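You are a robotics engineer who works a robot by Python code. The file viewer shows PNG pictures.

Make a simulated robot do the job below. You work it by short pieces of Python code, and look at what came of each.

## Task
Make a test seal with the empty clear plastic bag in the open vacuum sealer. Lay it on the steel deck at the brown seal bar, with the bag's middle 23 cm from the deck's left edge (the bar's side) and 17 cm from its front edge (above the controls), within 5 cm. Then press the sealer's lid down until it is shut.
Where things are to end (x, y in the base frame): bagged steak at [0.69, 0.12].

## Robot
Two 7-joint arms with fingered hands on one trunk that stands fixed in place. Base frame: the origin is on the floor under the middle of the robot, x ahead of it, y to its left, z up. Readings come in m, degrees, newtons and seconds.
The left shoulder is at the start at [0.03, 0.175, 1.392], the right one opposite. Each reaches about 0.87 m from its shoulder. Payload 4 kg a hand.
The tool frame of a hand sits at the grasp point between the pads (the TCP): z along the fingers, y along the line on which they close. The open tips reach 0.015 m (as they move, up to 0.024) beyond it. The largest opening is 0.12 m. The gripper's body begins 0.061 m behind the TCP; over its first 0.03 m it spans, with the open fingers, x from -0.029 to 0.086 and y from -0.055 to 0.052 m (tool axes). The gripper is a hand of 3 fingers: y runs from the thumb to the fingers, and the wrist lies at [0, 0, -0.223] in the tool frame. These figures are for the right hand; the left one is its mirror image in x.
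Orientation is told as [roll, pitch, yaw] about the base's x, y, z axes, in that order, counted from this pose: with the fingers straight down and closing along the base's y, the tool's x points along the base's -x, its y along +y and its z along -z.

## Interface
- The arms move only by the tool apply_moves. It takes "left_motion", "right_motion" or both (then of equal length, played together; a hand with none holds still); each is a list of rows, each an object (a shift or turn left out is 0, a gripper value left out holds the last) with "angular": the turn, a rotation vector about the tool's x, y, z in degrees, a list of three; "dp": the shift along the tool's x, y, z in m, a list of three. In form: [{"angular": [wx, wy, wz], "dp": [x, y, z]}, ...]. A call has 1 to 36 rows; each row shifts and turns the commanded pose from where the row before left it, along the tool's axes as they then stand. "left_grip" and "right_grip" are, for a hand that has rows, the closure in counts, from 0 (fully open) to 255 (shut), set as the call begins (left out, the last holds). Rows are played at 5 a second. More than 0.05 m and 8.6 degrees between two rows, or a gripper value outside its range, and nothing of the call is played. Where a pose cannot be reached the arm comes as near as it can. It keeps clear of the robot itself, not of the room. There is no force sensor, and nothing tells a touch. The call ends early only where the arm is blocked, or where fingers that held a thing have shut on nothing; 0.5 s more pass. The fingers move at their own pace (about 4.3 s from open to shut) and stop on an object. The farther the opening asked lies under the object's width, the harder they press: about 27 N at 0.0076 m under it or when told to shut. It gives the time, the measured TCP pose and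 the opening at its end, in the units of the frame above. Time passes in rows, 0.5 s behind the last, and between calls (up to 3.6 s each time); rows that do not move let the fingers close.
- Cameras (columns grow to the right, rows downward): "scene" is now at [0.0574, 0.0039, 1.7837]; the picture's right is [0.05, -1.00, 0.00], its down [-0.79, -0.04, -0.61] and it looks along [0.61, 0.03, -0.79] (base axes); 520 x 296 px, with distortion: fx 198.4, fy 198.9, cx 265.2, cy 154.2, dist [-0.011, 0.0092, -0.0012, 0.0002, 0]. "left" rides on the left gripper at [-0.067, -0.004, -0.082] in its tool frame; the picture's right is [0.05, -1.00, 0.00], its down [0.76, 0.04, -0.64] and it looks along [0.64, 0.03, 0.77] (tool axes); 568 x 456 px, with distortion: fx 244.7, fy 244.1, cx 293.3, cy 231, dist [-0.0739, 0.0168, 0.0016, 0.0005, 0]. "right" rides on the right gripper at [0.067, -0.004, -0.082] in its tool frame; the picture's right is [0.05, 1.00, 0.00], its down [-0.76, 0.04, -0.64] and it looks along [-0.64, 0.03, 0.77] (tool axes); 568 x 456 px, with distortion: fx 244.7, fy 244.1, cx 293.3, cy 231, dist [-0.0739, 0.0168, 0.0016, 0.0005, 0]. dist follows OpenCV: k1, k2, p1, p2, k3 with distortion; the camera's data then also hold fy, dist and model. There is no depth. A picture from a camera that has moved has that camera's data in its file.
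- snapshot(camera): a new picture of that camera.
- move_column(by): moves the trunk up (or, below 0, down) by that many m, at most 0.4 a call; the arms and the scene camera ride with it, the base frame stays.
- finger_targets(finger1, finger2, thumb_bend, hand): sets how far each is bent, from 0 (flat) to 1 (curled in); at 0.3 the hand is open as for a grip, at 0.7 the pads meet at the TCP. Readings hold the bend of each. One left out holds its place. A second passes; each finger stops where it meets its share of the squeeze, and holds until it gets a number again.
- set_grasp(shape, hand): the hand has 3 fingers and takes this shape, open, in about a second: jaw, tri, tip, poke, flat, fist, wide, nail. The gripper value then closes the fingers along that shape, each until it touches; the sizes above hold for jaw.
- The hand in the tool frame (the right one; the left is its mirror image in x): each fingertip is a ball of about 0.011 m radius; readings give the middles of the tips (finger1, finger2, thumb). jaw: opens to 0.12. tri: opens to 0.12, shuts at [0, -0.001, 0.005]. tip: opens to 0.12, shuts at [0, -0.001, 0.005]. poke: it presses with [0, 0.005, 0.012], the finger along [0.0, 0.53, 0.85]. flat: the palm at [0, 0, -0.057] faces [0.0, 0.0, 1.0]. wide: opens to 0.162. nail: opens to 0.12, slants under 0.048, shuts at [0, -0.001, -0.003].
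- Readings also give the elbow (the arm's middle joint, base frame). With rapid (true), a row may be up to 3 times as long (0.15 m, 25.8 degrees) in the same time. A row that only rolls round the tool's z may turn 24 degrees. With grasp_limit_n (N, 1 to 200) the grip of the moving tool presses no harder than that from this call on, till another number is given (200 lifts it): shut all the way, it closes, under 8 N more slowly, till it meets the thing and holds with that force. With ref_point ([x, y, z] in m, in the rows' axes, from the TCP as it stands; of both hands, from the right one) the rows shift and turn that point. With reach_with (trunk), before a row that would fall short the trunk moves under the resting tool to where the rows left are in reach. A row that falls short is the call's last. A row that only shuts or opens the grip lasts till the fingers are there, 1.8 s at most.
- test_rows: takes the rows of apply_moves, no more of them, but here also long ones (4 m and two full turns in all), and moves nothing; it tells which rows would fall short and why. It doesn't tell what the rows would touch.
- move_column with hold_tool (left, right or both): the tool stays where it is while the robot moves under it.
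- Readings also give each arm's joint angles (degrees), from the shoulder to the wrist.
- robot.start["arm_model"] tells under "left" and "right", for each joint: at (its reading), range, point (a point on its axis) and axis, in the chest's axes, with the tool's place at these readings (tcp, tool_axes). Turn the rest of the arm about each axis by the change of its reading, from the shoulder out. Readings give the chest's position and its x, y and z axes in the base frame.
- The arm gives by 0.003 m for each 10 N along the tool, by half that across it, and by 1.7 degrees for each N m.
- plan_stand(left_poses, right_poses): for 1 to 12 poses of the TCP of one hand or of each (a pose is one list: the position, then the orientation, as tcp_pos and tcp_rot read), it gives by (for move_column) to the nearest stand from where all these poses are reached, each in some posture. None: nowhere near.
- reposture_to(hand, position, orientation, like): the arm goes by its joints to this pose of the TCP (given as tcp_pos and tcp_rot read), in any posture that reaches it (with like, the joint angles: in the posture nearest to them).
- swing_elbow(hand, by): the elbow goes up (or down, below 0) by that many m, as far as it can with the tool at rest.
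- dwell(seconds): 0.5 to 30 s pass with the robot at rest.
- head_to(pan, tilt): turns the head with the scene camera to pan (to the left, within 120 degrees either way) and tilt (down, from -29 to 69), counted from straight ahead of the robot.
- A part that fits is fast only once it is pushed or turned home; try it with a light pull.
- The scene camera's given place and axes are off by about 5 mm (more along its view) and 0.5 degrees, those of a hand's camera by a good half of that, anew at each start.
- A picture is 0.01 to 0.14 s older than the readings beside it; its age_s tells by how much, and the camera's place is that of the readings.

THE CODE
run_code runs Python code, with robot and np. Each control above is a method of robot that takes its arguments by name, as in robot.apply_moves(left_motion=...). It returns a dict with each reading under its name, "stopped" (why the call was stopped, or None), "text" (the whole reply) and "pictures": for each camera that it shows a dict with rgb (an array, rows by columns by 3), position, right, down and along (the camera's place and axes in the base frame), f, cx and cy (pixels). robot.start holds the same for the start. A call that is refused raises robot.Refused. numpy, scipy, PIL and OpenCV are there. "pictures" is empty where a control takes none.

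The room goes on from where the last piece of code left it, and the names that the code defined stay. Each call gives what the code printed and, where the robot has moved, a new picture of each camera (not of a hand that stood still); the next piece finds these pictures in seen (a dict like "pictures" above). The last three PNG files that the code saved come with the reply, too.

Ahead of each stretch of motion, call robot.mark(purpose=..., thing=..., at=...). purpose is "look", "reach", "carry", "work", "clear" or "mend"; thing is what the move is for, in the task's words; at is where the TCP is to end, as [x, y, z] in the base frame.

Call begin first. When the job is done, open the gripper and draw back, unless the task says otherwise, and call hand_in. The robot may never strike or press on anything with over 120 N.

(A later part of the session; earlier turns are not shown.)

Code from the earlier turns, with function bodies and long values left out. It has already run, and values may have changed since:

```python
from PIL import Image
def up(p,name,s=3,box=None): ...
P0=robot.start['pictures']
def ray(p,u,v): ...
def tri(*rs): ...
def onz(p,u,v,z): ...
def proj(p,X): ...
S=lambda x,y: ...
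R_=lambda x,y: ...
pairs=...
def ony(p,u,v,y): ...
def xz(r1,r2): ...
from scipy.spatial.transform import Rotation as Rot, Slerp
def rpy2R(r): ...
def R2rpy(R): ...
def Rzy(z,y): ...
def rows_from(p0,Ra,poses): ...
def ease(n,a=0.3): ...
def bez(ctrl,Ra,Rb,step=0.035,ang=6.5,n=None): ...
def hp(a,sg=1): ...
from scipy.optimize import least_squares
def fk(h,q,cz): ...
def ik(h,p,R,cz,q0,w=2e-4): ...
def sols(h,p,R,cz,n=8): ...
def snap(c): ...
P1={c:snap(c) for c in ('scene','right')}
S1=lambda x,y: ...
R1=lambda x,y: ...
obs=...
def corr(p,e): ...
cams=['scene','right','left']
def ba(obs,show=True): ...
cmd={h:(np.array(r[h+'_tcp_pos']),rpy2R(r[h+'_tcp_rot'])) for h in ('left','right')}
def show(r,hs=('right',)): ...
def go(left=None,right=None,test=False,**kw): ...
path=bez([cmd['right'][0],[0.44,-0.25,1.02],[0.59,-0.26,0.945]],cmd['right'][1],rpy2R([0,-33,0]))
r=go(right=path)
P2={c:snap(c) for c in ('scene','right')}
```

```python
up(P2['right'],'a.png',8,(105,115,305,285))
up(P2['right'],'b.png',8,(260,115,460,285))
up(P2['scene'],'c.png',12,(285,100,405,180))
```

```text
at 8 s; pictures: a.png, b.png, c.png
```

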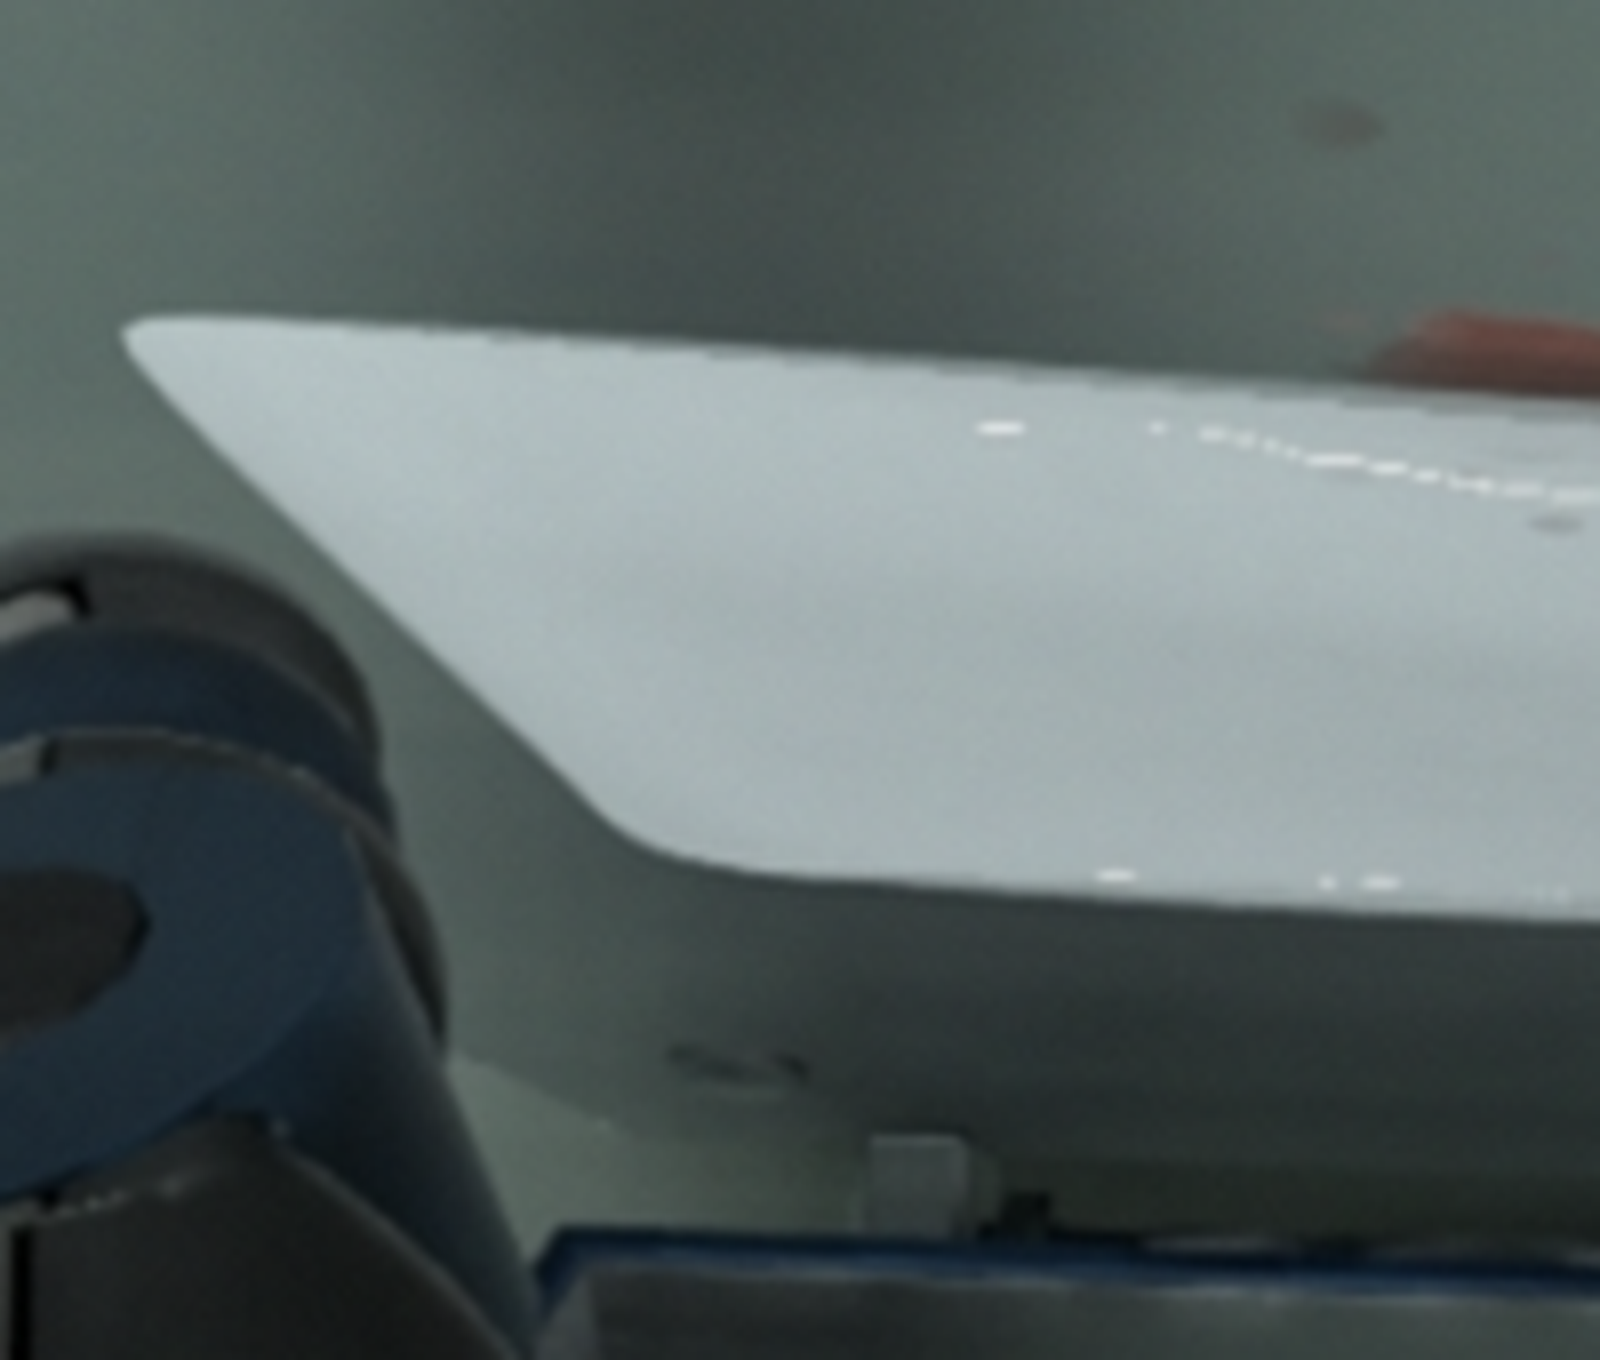

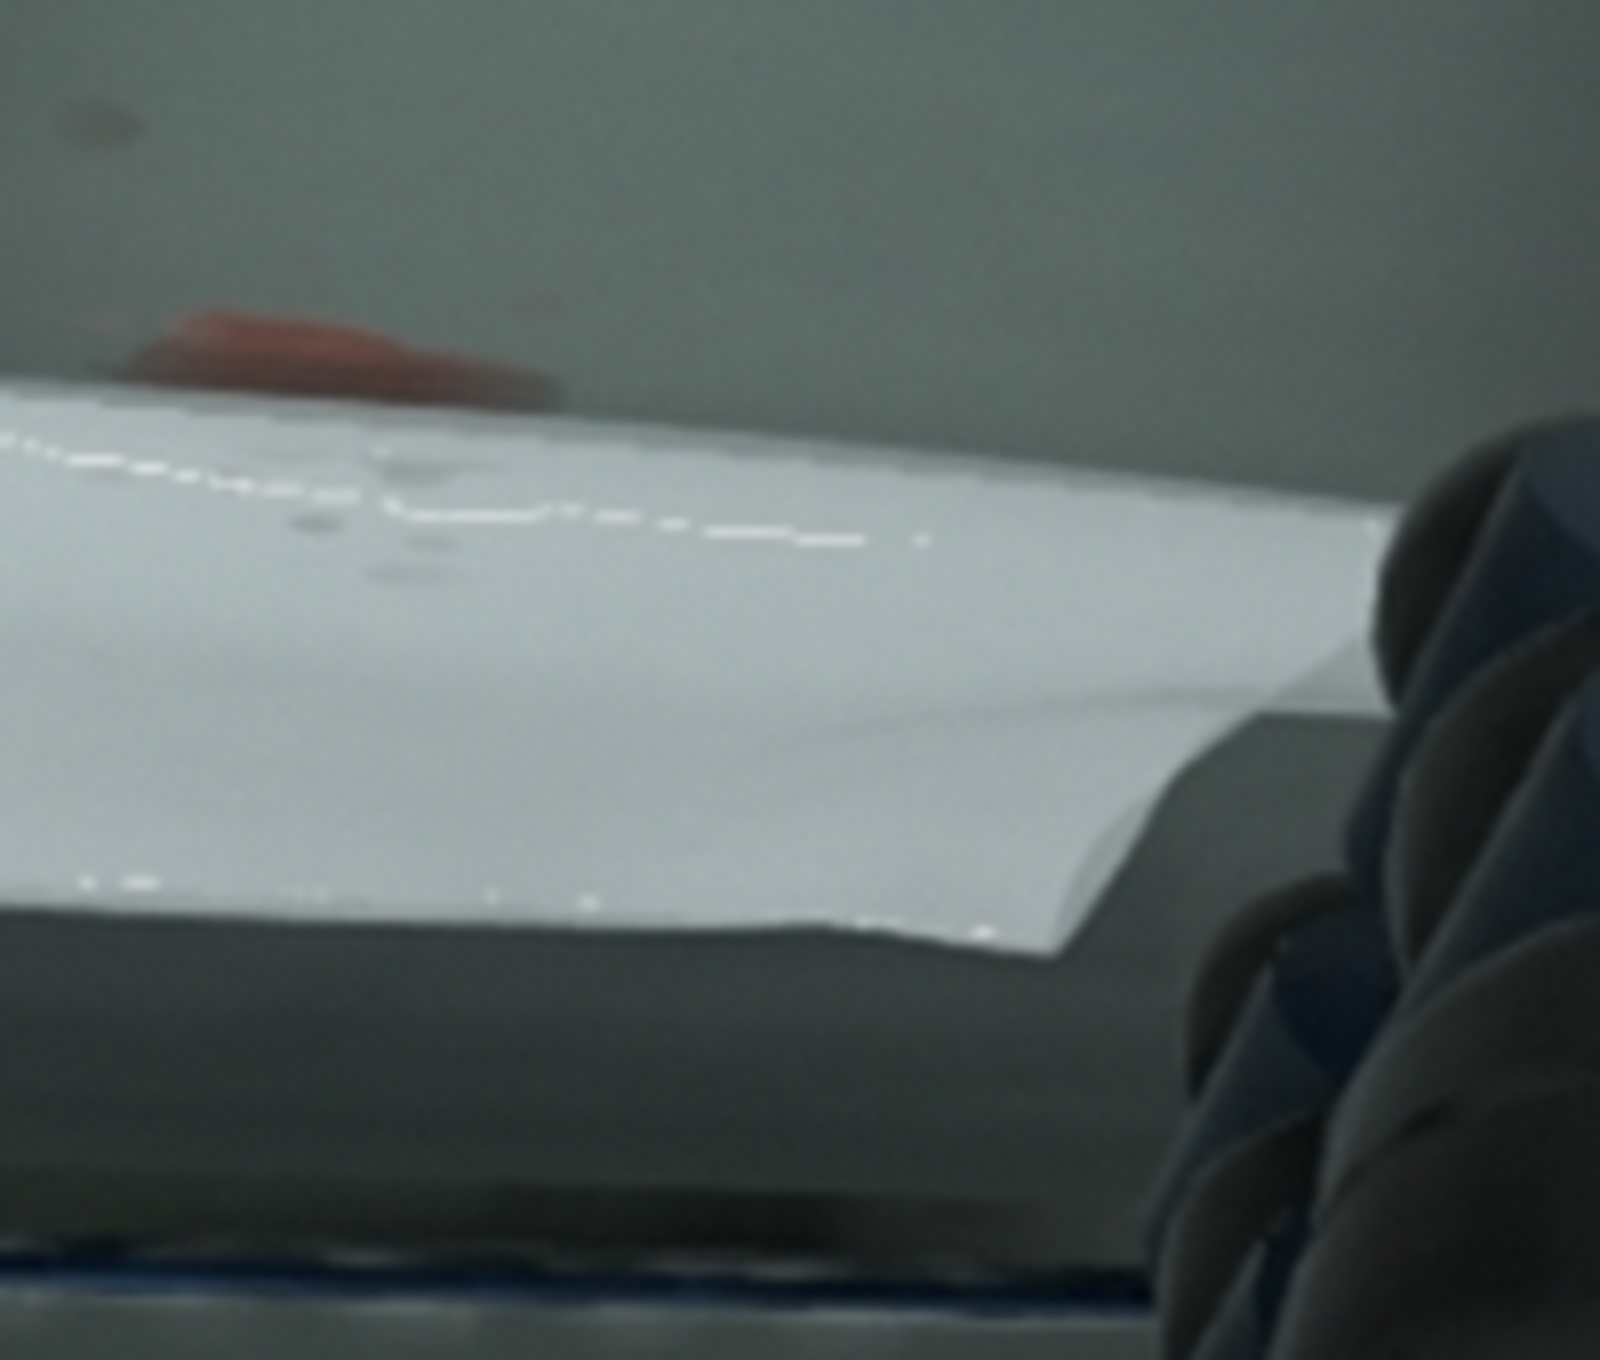

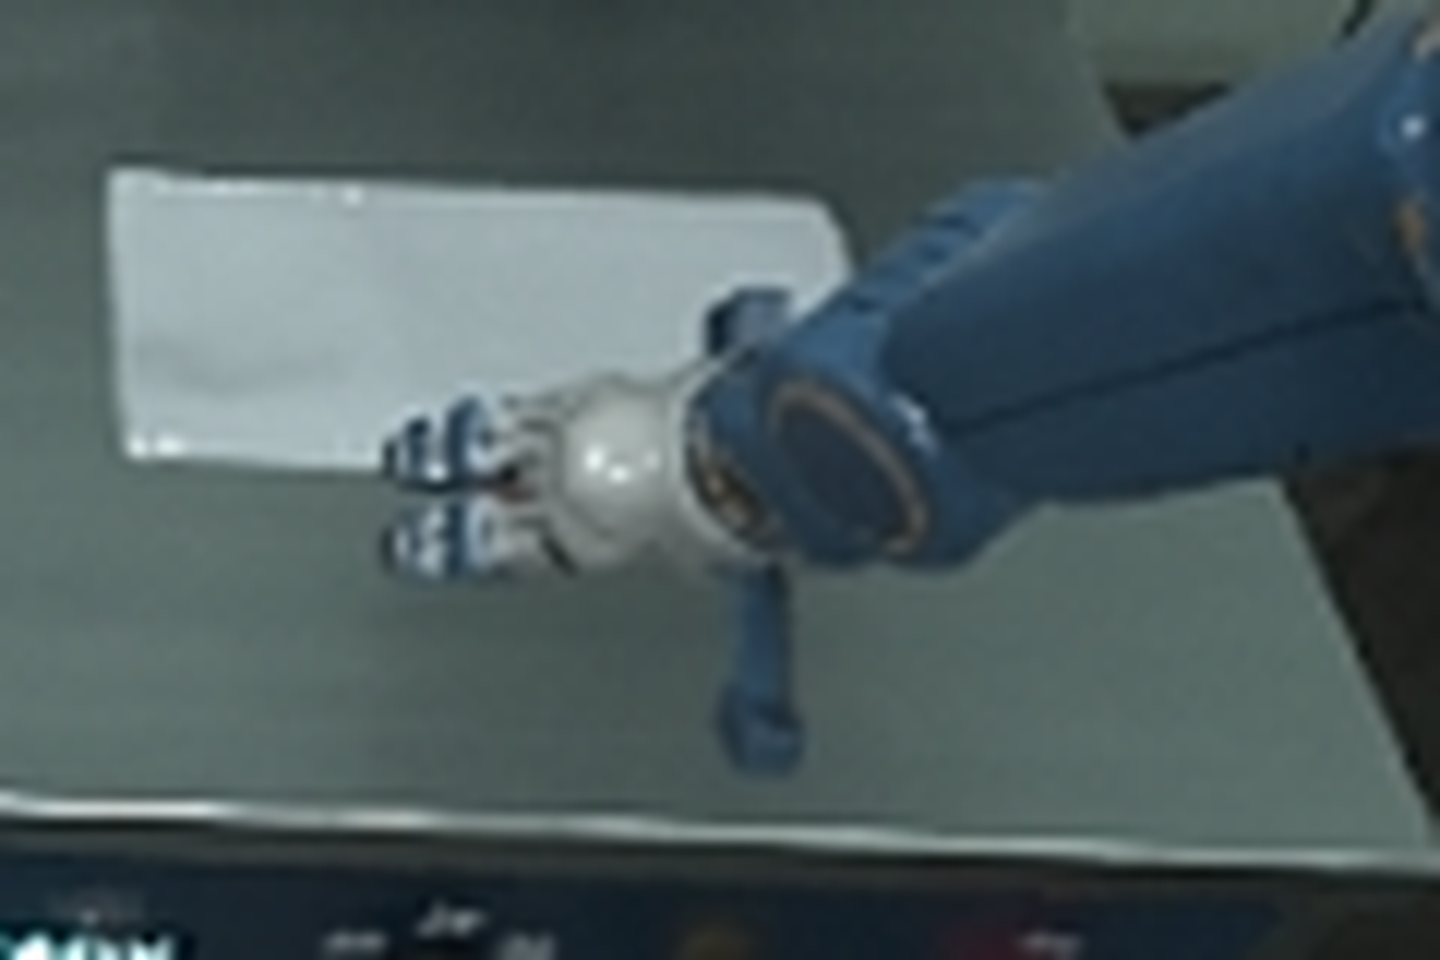

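```python
A2=lambda x,y:(105+x/8-.5,115+y/8-.5);B2=lambda x,y:(260+x/8-.5,115+y/8-.5);C1=lambda x,y:(215+x/14-.5,195+y/14-.5)
obs+=[('bagFR','right',P2['right'],A2(122,322),1.),('bagBL','right',P2['right'],B2(1056,960),.7),('bagBR','right',P2['right'],A2(660,858),2.),('port','right',P2['right'],A2(738,1072),1.),('hingeR','right',P2['right'],A2(920,1180),2.),
('stain','right',P2['right'],B2(240,310),1.5),('stain','right',P1['right'],C1(775,124),.6),
('spot1','right',P2['right'],B2(317,523)),('spot1','right',P1['right'],C1(818,288)),('spot2','right',P2['right'],B2(410,574),.8),('spot2','right',P1['right'],C1(876,322),.8)]
E,X=ba(obs)
c2=corr(P2['right'],E['right']);c1=corr(P1['right'],E['right'])
print(c2['position'])
def onx(p,u,v,x):
    o,d=ray(p,u,v);return o+d*(x-o[0])/d[0]
for a in ((200,316),(600,342),(1000,372),(1500,412)):print('front',onx(c2,*A2(*a),X['bagFR'][0]))
for a in ((800,455),(1370,515)):print('front',onx(c2,*B2(*a),X['bagFR'][0]))
for a in ((800,880),(1200,907),(1590,922)):print('back',onx(c2,*A2(*a),X['bagBL'][0]))
print('hinge foot',onx(c2,*A2(920,1137),1.14))
print('stain',[onz(c2,*B2(240,310),z) for z in (.85,.86,.87)],[onz(c1,*C1(775,124),z) for z in (.85,.86,.87)])
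```

```text
rms 0.5582704535788182 {'scene': array([-0.0027,  0.0037, -0.001 ,  0.0015, -0.001 , -0.0027]), 'right': array([-0.0097,  0.0042,  0.0065,  0.0006, -0.0008,  0.0016]), 'left': array([-0.,  0.,  0.,  0.,  0.,  0.])}
bagBL [ 0.8283 -0.1042  0.8765] [0.0033 0.0027 0.0025]
bagBR [ 0.8325 -0.4047  0.8688] [0.0049 0.0032 0.0044]
bagFL [ 0.6703 -0.1042  0.8744] [0.0051 0.0027 0.0057]
bagFR [ 0.667  -0.4032  0.8627] [0.0031 0.003  0.0028]
barF_topL [0.5978 0.2785 0.8929] [0.0055 0.0041 0.0064]
barF_topR [0.6033 0.2466 0.8846] [0.0059 0.0041 0.0072]
deckFL [0.5213 0.3489 0.8577] [0.0052 0.0047 0.007 ]
deckFR [ 0.5192 -0.5444  0.8611] [0.0044 0.0046 0.0068]
gasL [0.6757 0.3287 1.2938] [0.0047 0.004  0.0024]
gasR [ 0.6747 -0.5315  1.2909] [0.0056 0.0047 0.0032]
gauge [0.5277 0.0819 0.7498] [0.0046 0.0032 0.0065]
hingeL [1.1478 0.2335 0.8696] [0.0134 0.0061 0.0084]
hingeR [ 1.1315 -0.4285  0.8771] [0.0109 0.0046 0.007 ]
port [ 1.0453 -0.4601  0.8624] [0.0049 0.0039 0.0035]
spot1 [ 0.7151 -0.2493  0.8549] [0.0037 0.0024 0.0027]
spot2 [ 0.7219 -0.2364  0.8581] [0.0058 0.0026 0.0037]
stain [ 0.6732 -0.2601  0.8518] [0.0053 0.0027 0.0046]
yellow [ 0.5189 -0.3397  0.7444] [0.0046 0.0033 0.0079]
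[ 0.4902 -0.263   0.9764]
front [ 0.667  -0.3948  0.8618]
front [ 0.667  -0.3517  0.8639]
front [ 0.667  -0.3098  0.866 ]
front [ 0.667  -0.2583  0.8683]
front [ 0.667  -0.2019  0.8701]
front [ 0.667  -0.1396  0.8731]
back [ 0.8283 -0.3777  0.8716]
back [ 0.8283 -0.3053  0.874 ]
back [ 0.8283 -0.235   0.8742]
hinge foot [ 1.14   -0.4321  0.8634]
stain [array([ 0.676 , -0.2606,  0.85  ]), array([ 0.6613, -0.2608,  0.86  ]), array([ 0.6466, -0.261 ,  0.87  ])] [array([ 0.6742, -0.259 ,  0.85  ]), array([ 0.6674, -0.2582,  0.86  ]), array([ 0.6605, -0.2575,  0.87  ])]
at 8 s; pictures: none, as the robot has not moved
```

```python
Rb=rpy2R([5.3,-33,0])
tips=np.array(r['right_fingertips']);print((Rb@tips.T).T)
bagc=np.mean([X[k] for k in ('bagBL','bagBR','bagFL','bagFR')],0);print(bagc)
pt=np.array([0.75,-0.254,0.893])
path=bez([cmd['right'][0],[0.72,-0.255,0.945],pt+[0,0,0.012]],cmd['right'][1],Rb,step=0.028)
path+=[(pt+[0,0,d],Rb) for d in (0.008,0.005,0.002,0)]
sl=bez([pt,[0.69,0.12,0.89]],Rb,Rb,step=0.04)
go(right=path+sl,test=True)
```

```text
[[-0.0133  0.0708 -0.0072]
 [ 0.0116  0.0706  0.0092]
 [ 0.0054 -0.0716 -0.0073]]
[ 0.7495 -0.2541  0.8706]
25 every row is in reach
right fingertips at the last pose, as now bent (base frame): [[0.677, 0.189, 0.883], [0.703, 0.189, 0.9], [0.696, 0.047, 0.882]]
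at 8 s; pictures: scene
```

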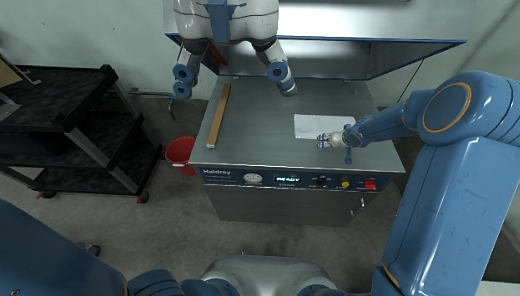

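```python
robot.mark(purpose='reach',thing='plastic bag',at=pt.tolist())
r=go(right=path)
P3={c:snap(c) for c in ('scene','right')}
up(P3['scene'],'a.png',8,(240,80,420,190))
Image.fromarray(P3['right']['rgb'][::-1,::-1]).resize((1704,1368),Image.LANCZOS).save('b.png')
```

```text
stopped None clock 10.8 chest [0.0005, 0.0001, 1.1433]
right pos [0.7511, -0.2558, 0.8938] rot [5.2, -33.1, -0.1] | cmd [ 0.75  -0.254  0.893] [  5.3 -33.    0. ] err [ 0.0011 -0.0018  0.0008]
  gap 0.1201 [0.3, 0.3, 0.3] [[0.0151, 0.0706, 0.0053], [-0.0147, 0.0704, 0.0051], [-0.0006, -0.0721, 0.0024]] q [19.5, 70.3, 21.8, 49.2, -44.2, 31.8, -83.8] elbow [0.34, -0.2933, 1.1896]
at 11 s; pictures: scene, right, a.png, b.png
```

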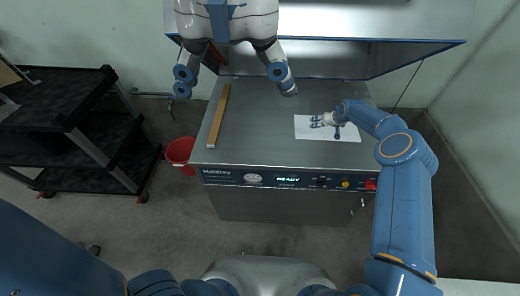

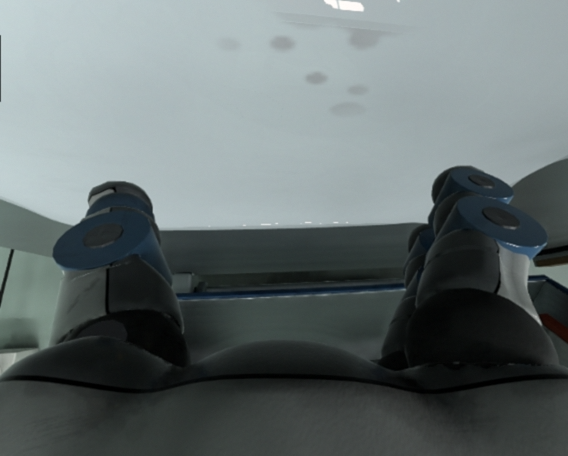

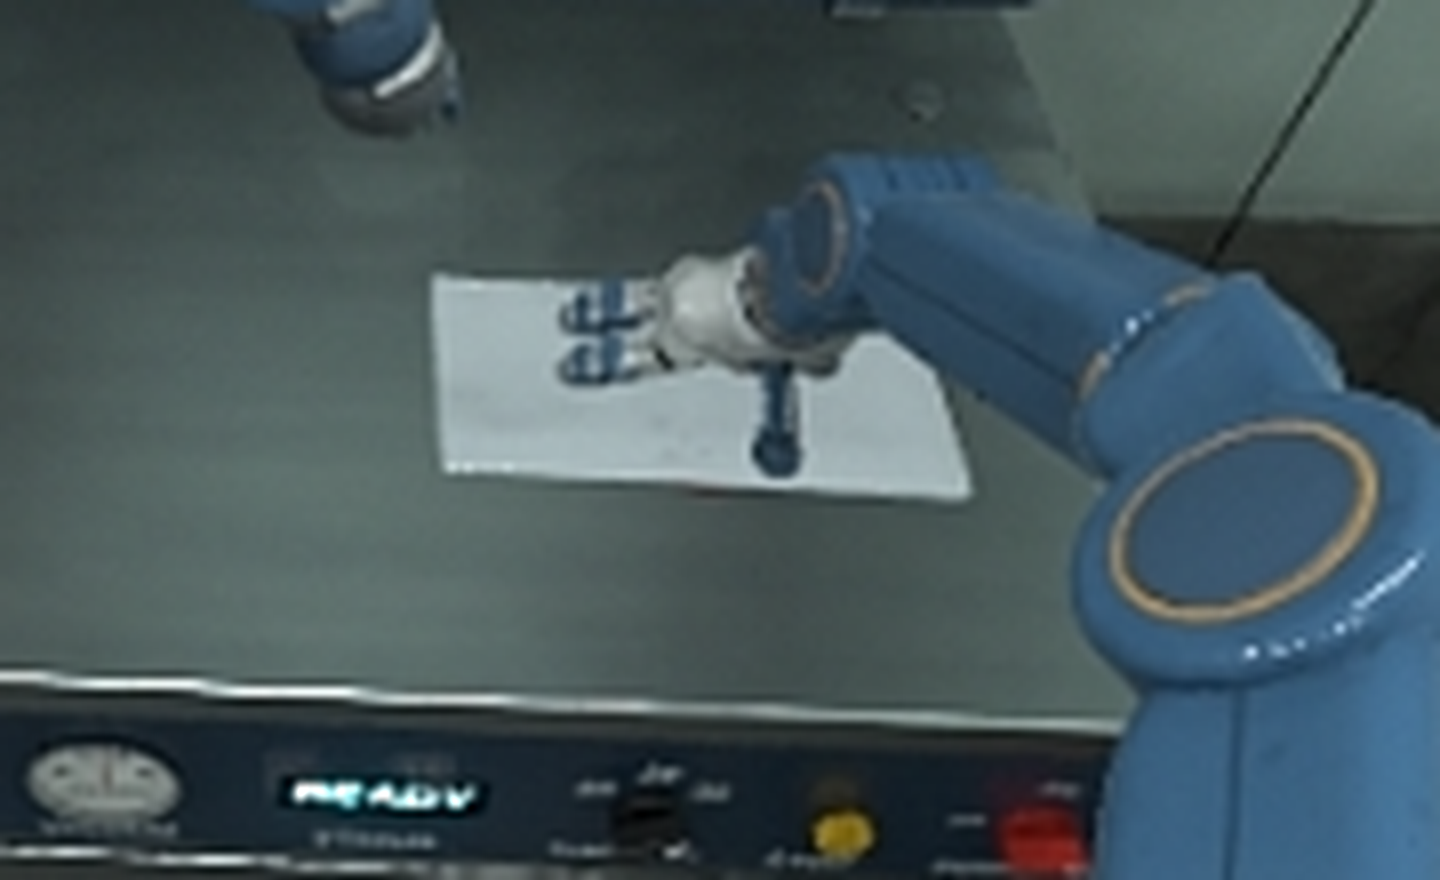

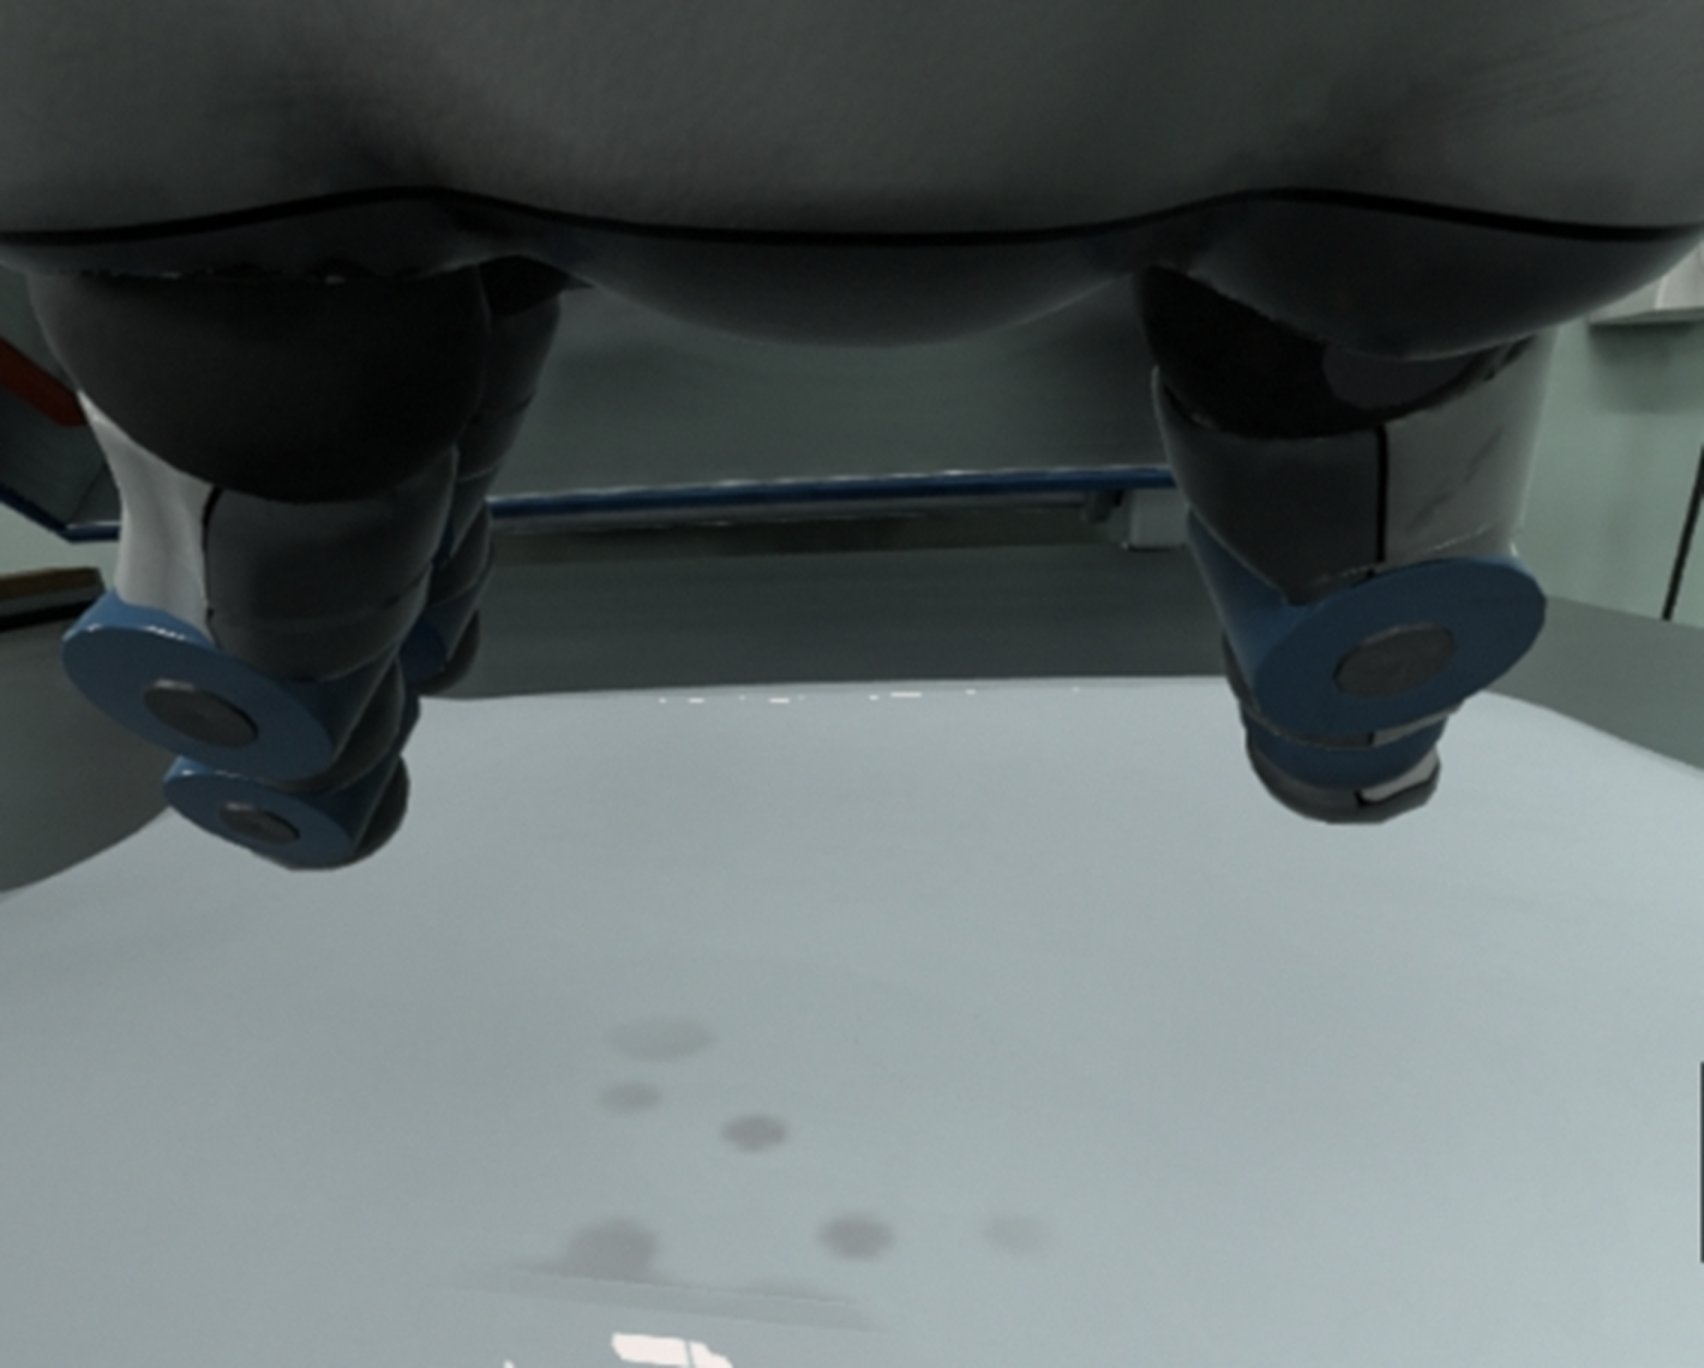

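```python
F3=lambda x,y:(568-x/3-.5,456-y/3-.5)
c3=corr(P3['right'],E['right']);print(c3['position'])
for a,b in (((317,523),(756,1131)),((410,574),(662,1038)),((430,541),(631,1096)),((405,470),(612,1245))):
    print(tri(ray(c2,*B2(*a)),ray(c3,*F3(*b))))
print('hinge foot',tri(ray(c2,*A2(965,1139)),ray(c3,*F3(1130,547))))
print('back silhouette',xz(ray(c2,*A2(1400,915)),ray(c3,*F3(880,683))))
obs+=[('spot1','right',P3['right'],F3(756,1131),1.5),('spot2','right',P3['right'],F3(662,1038),2.),('hfoot','right',P2['right'],A2(965,1139)),('hfoot','right',P3['right'],F3(1130,547))]
E,X=ba(obs)
```

```text
[ 0.6517 -0.2651  0.9236]
(array([ 0.7067, -0.2497,  0.8594]), [6.326570211888019e-05, 6.326570211874441e-05])
(array([ 0.7177, -0.2368,  0.8604]), [0.0002225428964569338, 0.0002225428964568691])
(array([ 0.7104, -0.2352,  0.8592]), [4.423818817610754e-05, 4.423818817610123e-05])
(array([ 0.6941, -0.2397,  0.8591]), [0.0006951268614182479, 0.0006951268614181912])
hinge foot (array([ 1.1754, -0.4256,  0.8572]), [0.00020024318252336796, 0.00020024318252341634])
back silhouette (array([-0.1506, -0.251 ,  1.1701]), array([-0.1506, -0.2896,  1.1701]))
rms 0.573445467588682 {'scene': array([-0.0037,  0.0035, -0.0009,  0.0018, -0.0014, -0.0022]), 'right': array([-0.0082,  0.0044,  0.0067,  0.0006, -0.0003,  0.0023]), 'left': array([-0.,  0.,  0., -0., -0., -0.])}
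bagBL [ 0.8274 -0.1044  0.8765] [0.0032 0.0027 0.0025]
bagBR [ 0.8311 -0.4041  0.8689] [0.0048 0.0032 0.0043]
bagFL [ 0.6694 -0.1041  0.8746] [0.0051 0.0027 0.0057]
bagFR [ 0.6661 -0.4023  0.8634] [0.0032 0.003  0.0027]
barF_topL [0.5968 0.2779 0.8936] [0.0054 0.0041 0.0064]
barF_topR [0.6022 0.2461 0.8854] [0.0059 0.0041 0.0072]
deckFL [0.5203 0.3481 0.8587] [0.0052 0.0047 0.007 ]
deckFR [ 0.5185 -0.5437  0.8614] [0.0044 0.0046 0.0068]
gasL [0.6759 0.3285 1.2932] [0.0047 0.0041 0.0024]
gasR [ 0.675  -0.5315  1.29  ] [0.0057 0.0048 0.0032]
gauge [0.5268 0.0817 0.7505] [0.0046 0.0032 0.0064]
hfoot [ 1.1746 -0.425   0.8567] [0.0175 0.0058 0.0033]
hingeL [1.1466 0.2332 0.8689] [0.0133 0.0061 0.0084]
hingeR [ 1.1296 -0.4278  0.8768] [0.0108 0.0046 0.007 ]
port [ 1.0436 -0.4593  0.8623] [0.0048 0.0039 0.0035]
spot1 [ 0.7083 -0.2494  0.8588] [0.0027 0.0024 0.0021]
spot2 [ 0.7191 -0.2364  0.8599] [0.0032 0.0026 0.0026]
stain [ 0.6714 -0.2599  0.8533] [0.0053 0.0027 0.0045]
yellow [ 0.518  -0.3392  0.7452] [0.0046 0.0033 0.0078]
at 11 s; pictures: none, as the robot has not moved
```

```python
pt=cmd['right'][0].copy()
robot.mark(purpose='reach',thing='plastic bag',at=(pt-[0,0,.005]).tolist())
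r=go(right=[(pt-[0,0,d],Rb) for d in (0.0025,0.005)])
P4={c:snap(c) for c in ('scene','right')}
Image.fromarray(P4['right']['rgb'][::-1,::-1]).resize((1704,1368),Image.LANCZOS).save('b.png')
```

```text
stopped None clock 11.5 chest [0.0021, -0.0001, 1.1431]
right pos [0.7511, -0.2556, 0.8887] rot [5.3, -32.9, -0.1] | cmd [ 0.75  -0.254  0.888] [  5.3 -33.    0. ] err [ 0.0011 -0.0016  0.0007]
  gap 0.1201 [0.3, 0.3, 0.3] [[0.0151, 0.0706, 0.0053], [-0.0147, 0.0704, 0.0051], [-0.0006, -0.0721, 0.0024]] q [19.6, 70.8, 21.7, 49.0, -44.2, 31.4, -83.8] elbow [0.3415, -0.295, 1.1857]
at 12 s; pictures: scene, right, b.png
```

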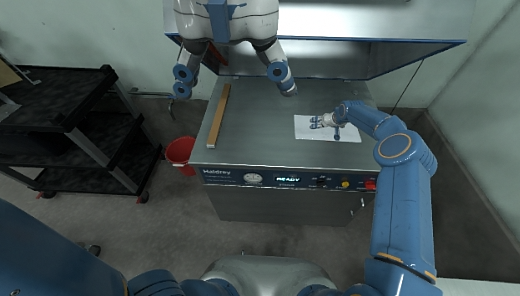

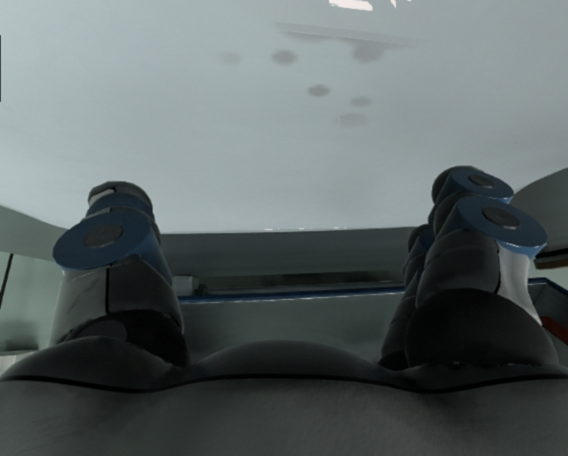

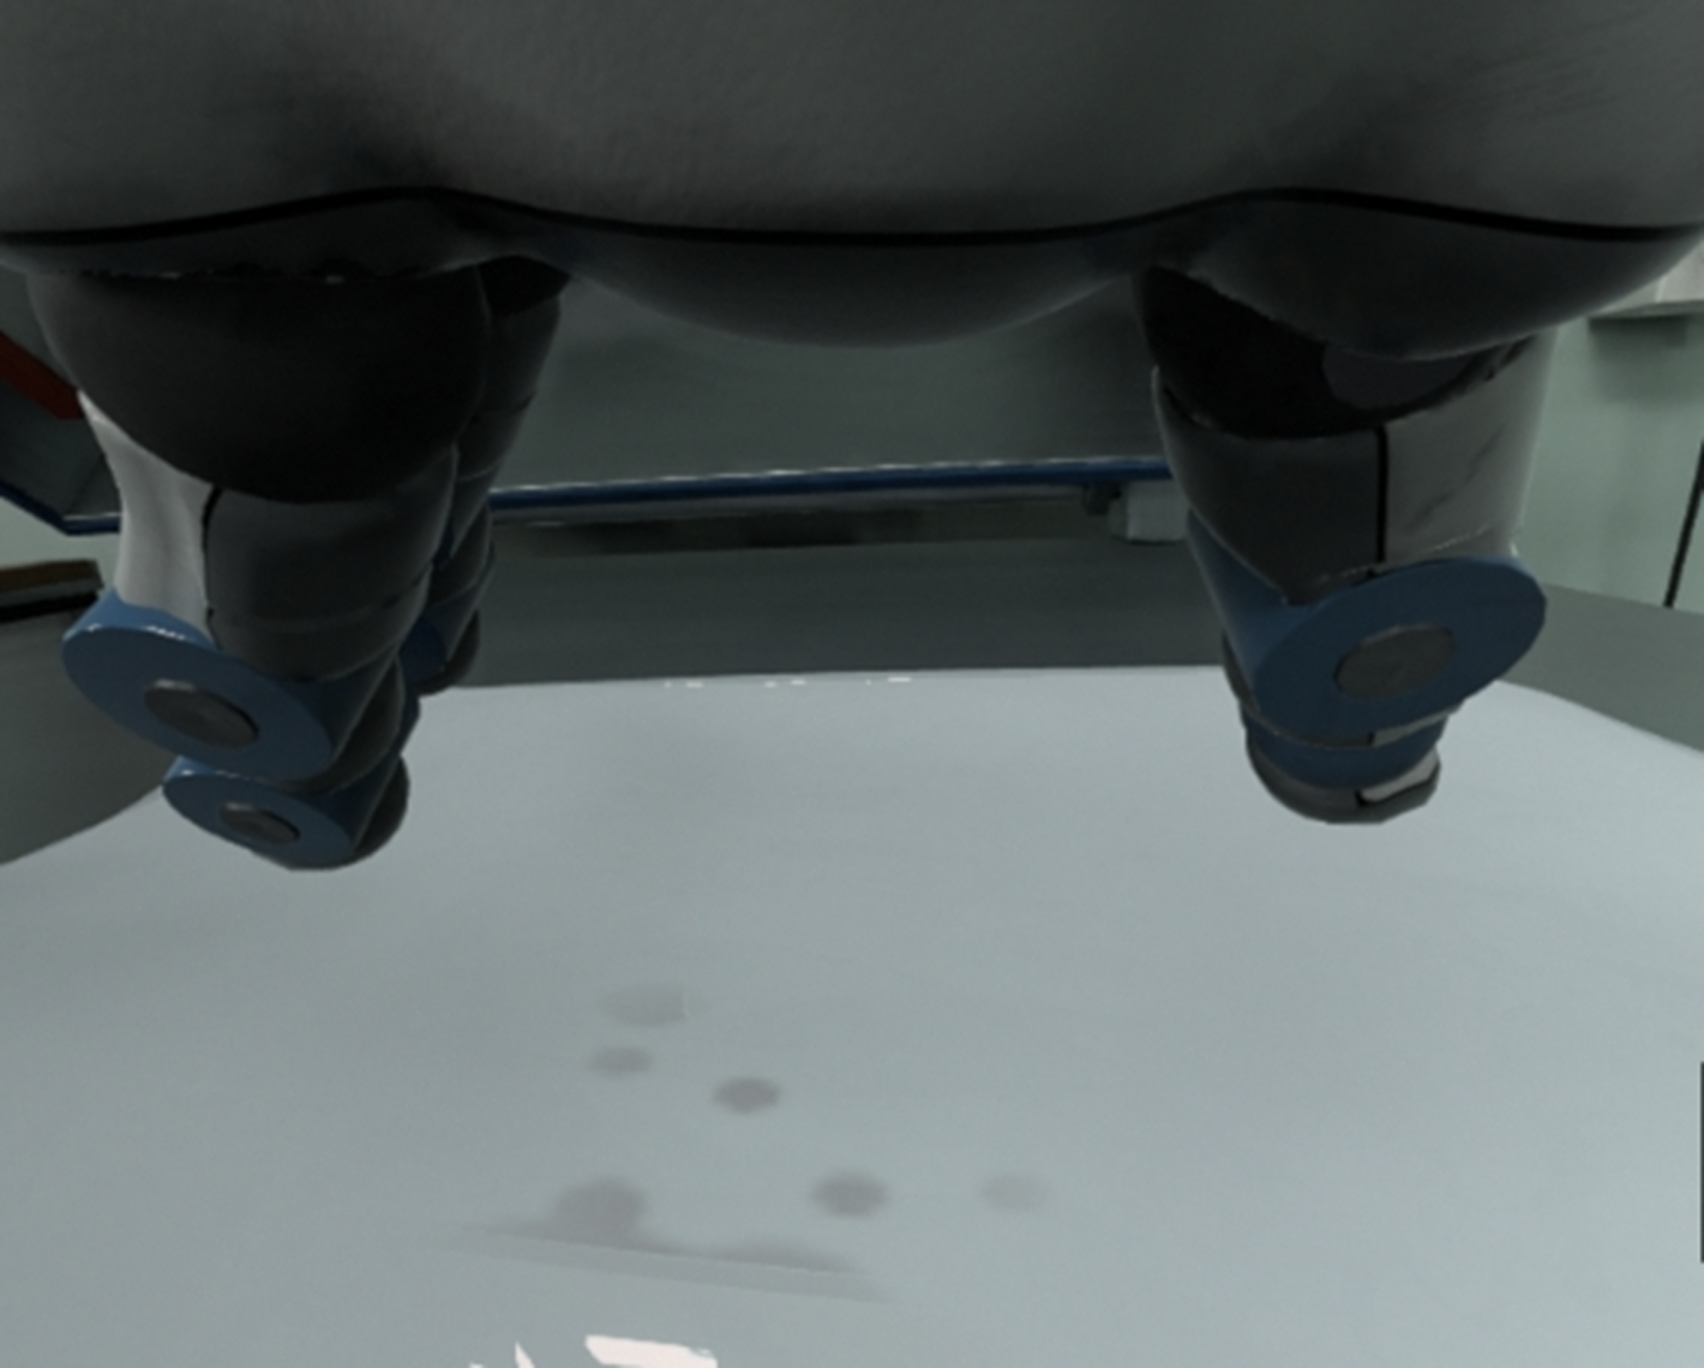

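```python
pt=cmd['right'][0].copy()
robot.mark(purpose='reach',thing='plastic bag',at=(pt-[0,0,.007]).tolist())
r=go(right=[(pt-[0,0,d],Rb) for d in (0.0035,0.007)])
P5={c:snap(c) for c in ('scene','right')}
Image.fromarray(P5['right']['rgb'][::-1,::-1]).resize((1704,1368),Image.LANCZOS).save('b.png')
```

```text
stopped None clock 12.9 chest [0.002, -0.0001, 1.1431]
right pos [0.7509, -0.2573, 0.8816] rot [5.1, -32.9, 0.0] | cmd [ 0.75  -0.254  0.881] [  5.3 -33.    0. ] err [ 0.0009 -0.0033  0.0006]
  gap 0.1201 [0.3, 0.3, 0.3] [[0.0151, 0.0706, 0.0053], [-0.0147, 0.0704, 0.0051], [-0.0006, -0.0721, 0.0024]] q [19.7, 71.4, 21.5, 48.8, -44.3, 30.8, -83.9] elbow [0.3408, -0.291, 1.1785]
at 13 s; pictures: scene, right, b.png
```

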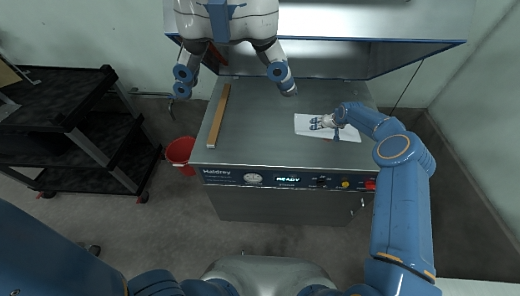

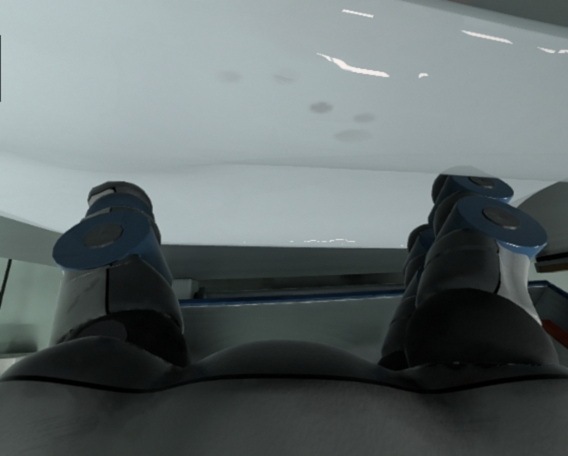

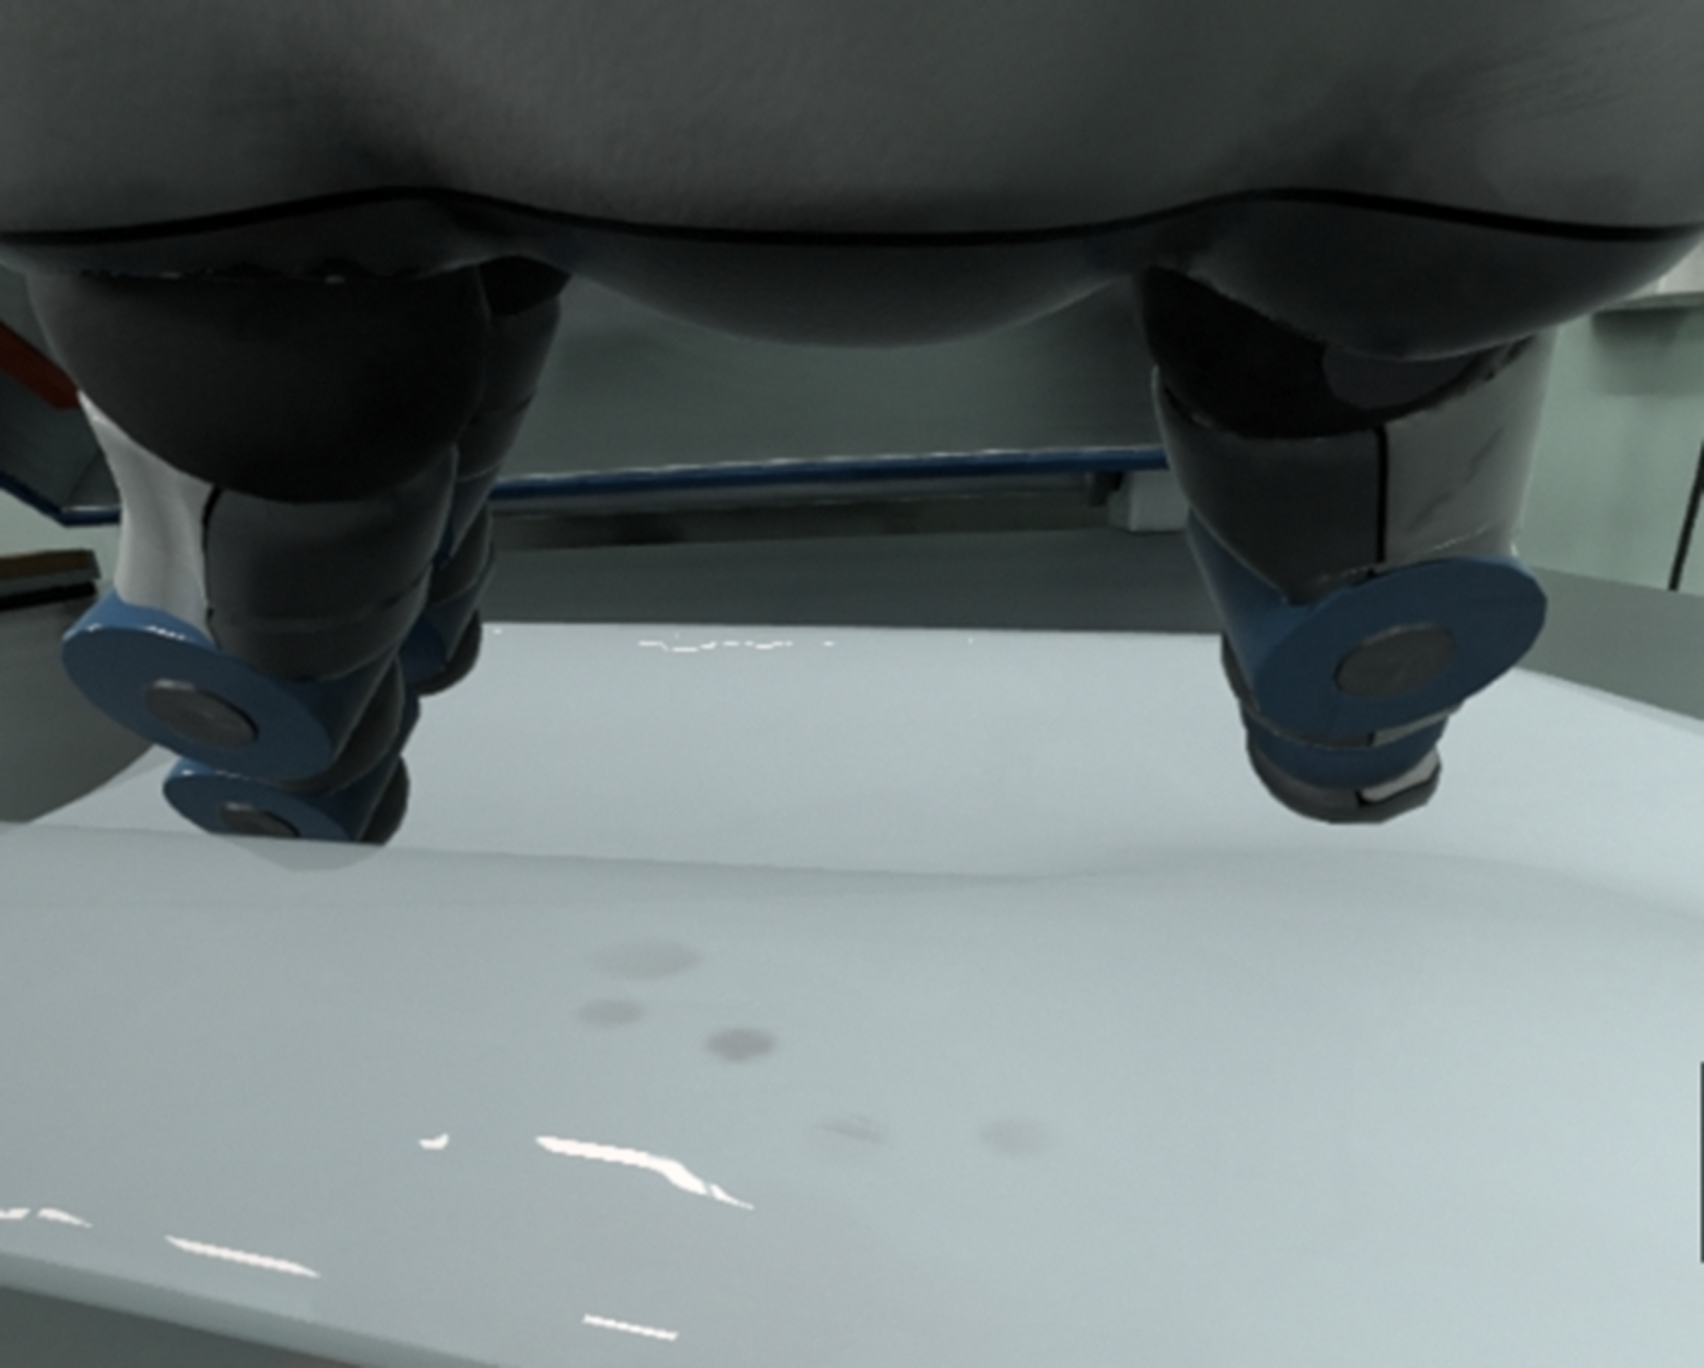

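```python
pt=cmd['right'][0].copy()
robot.mark(purpose='reach',thing='plastic bag',at=(pt-[0,0,.0035]).tolist())
r=go(right=[(pt-[0,0,d],Rb) for d in (0.002,0.0035)])
P6={c:snap(c) for c in ('scene','right')}
up(P6['scene'],'a.png',8,(240,80,420,190))
Image.fromarray(P6['right']['rgb'][::-1,::-1]).resize((1704,1368),Image.LANCZOS).save('b.png')
```

```text
stopped None clock 13.8 chest [0.0016, 0.0, 1.1431]
right pos [0.7511, -0.2556, 0.8801] rot [4.9, -33.0, 0.1] | cmd [ 0.75   -0.254   0.8775] [  5.3 -33.    0. ] err [ 0.0011 -0.0016  0.0026]
  gap 0.1201 [0.3, 0.3, 0.3] [[0.0151, 0.0706, 0.0053], [-0.0147, 0.0704, 0.0051], [-0.0006, -0.0721, 0.0024]] q [19.6, 71.8, 21.4, 48.4, -44.4, 30.7, -83.9] elbow [0.3397, -0.2903, 1.1772]
at 14 s; pictures: scene, a.png, b.png
```

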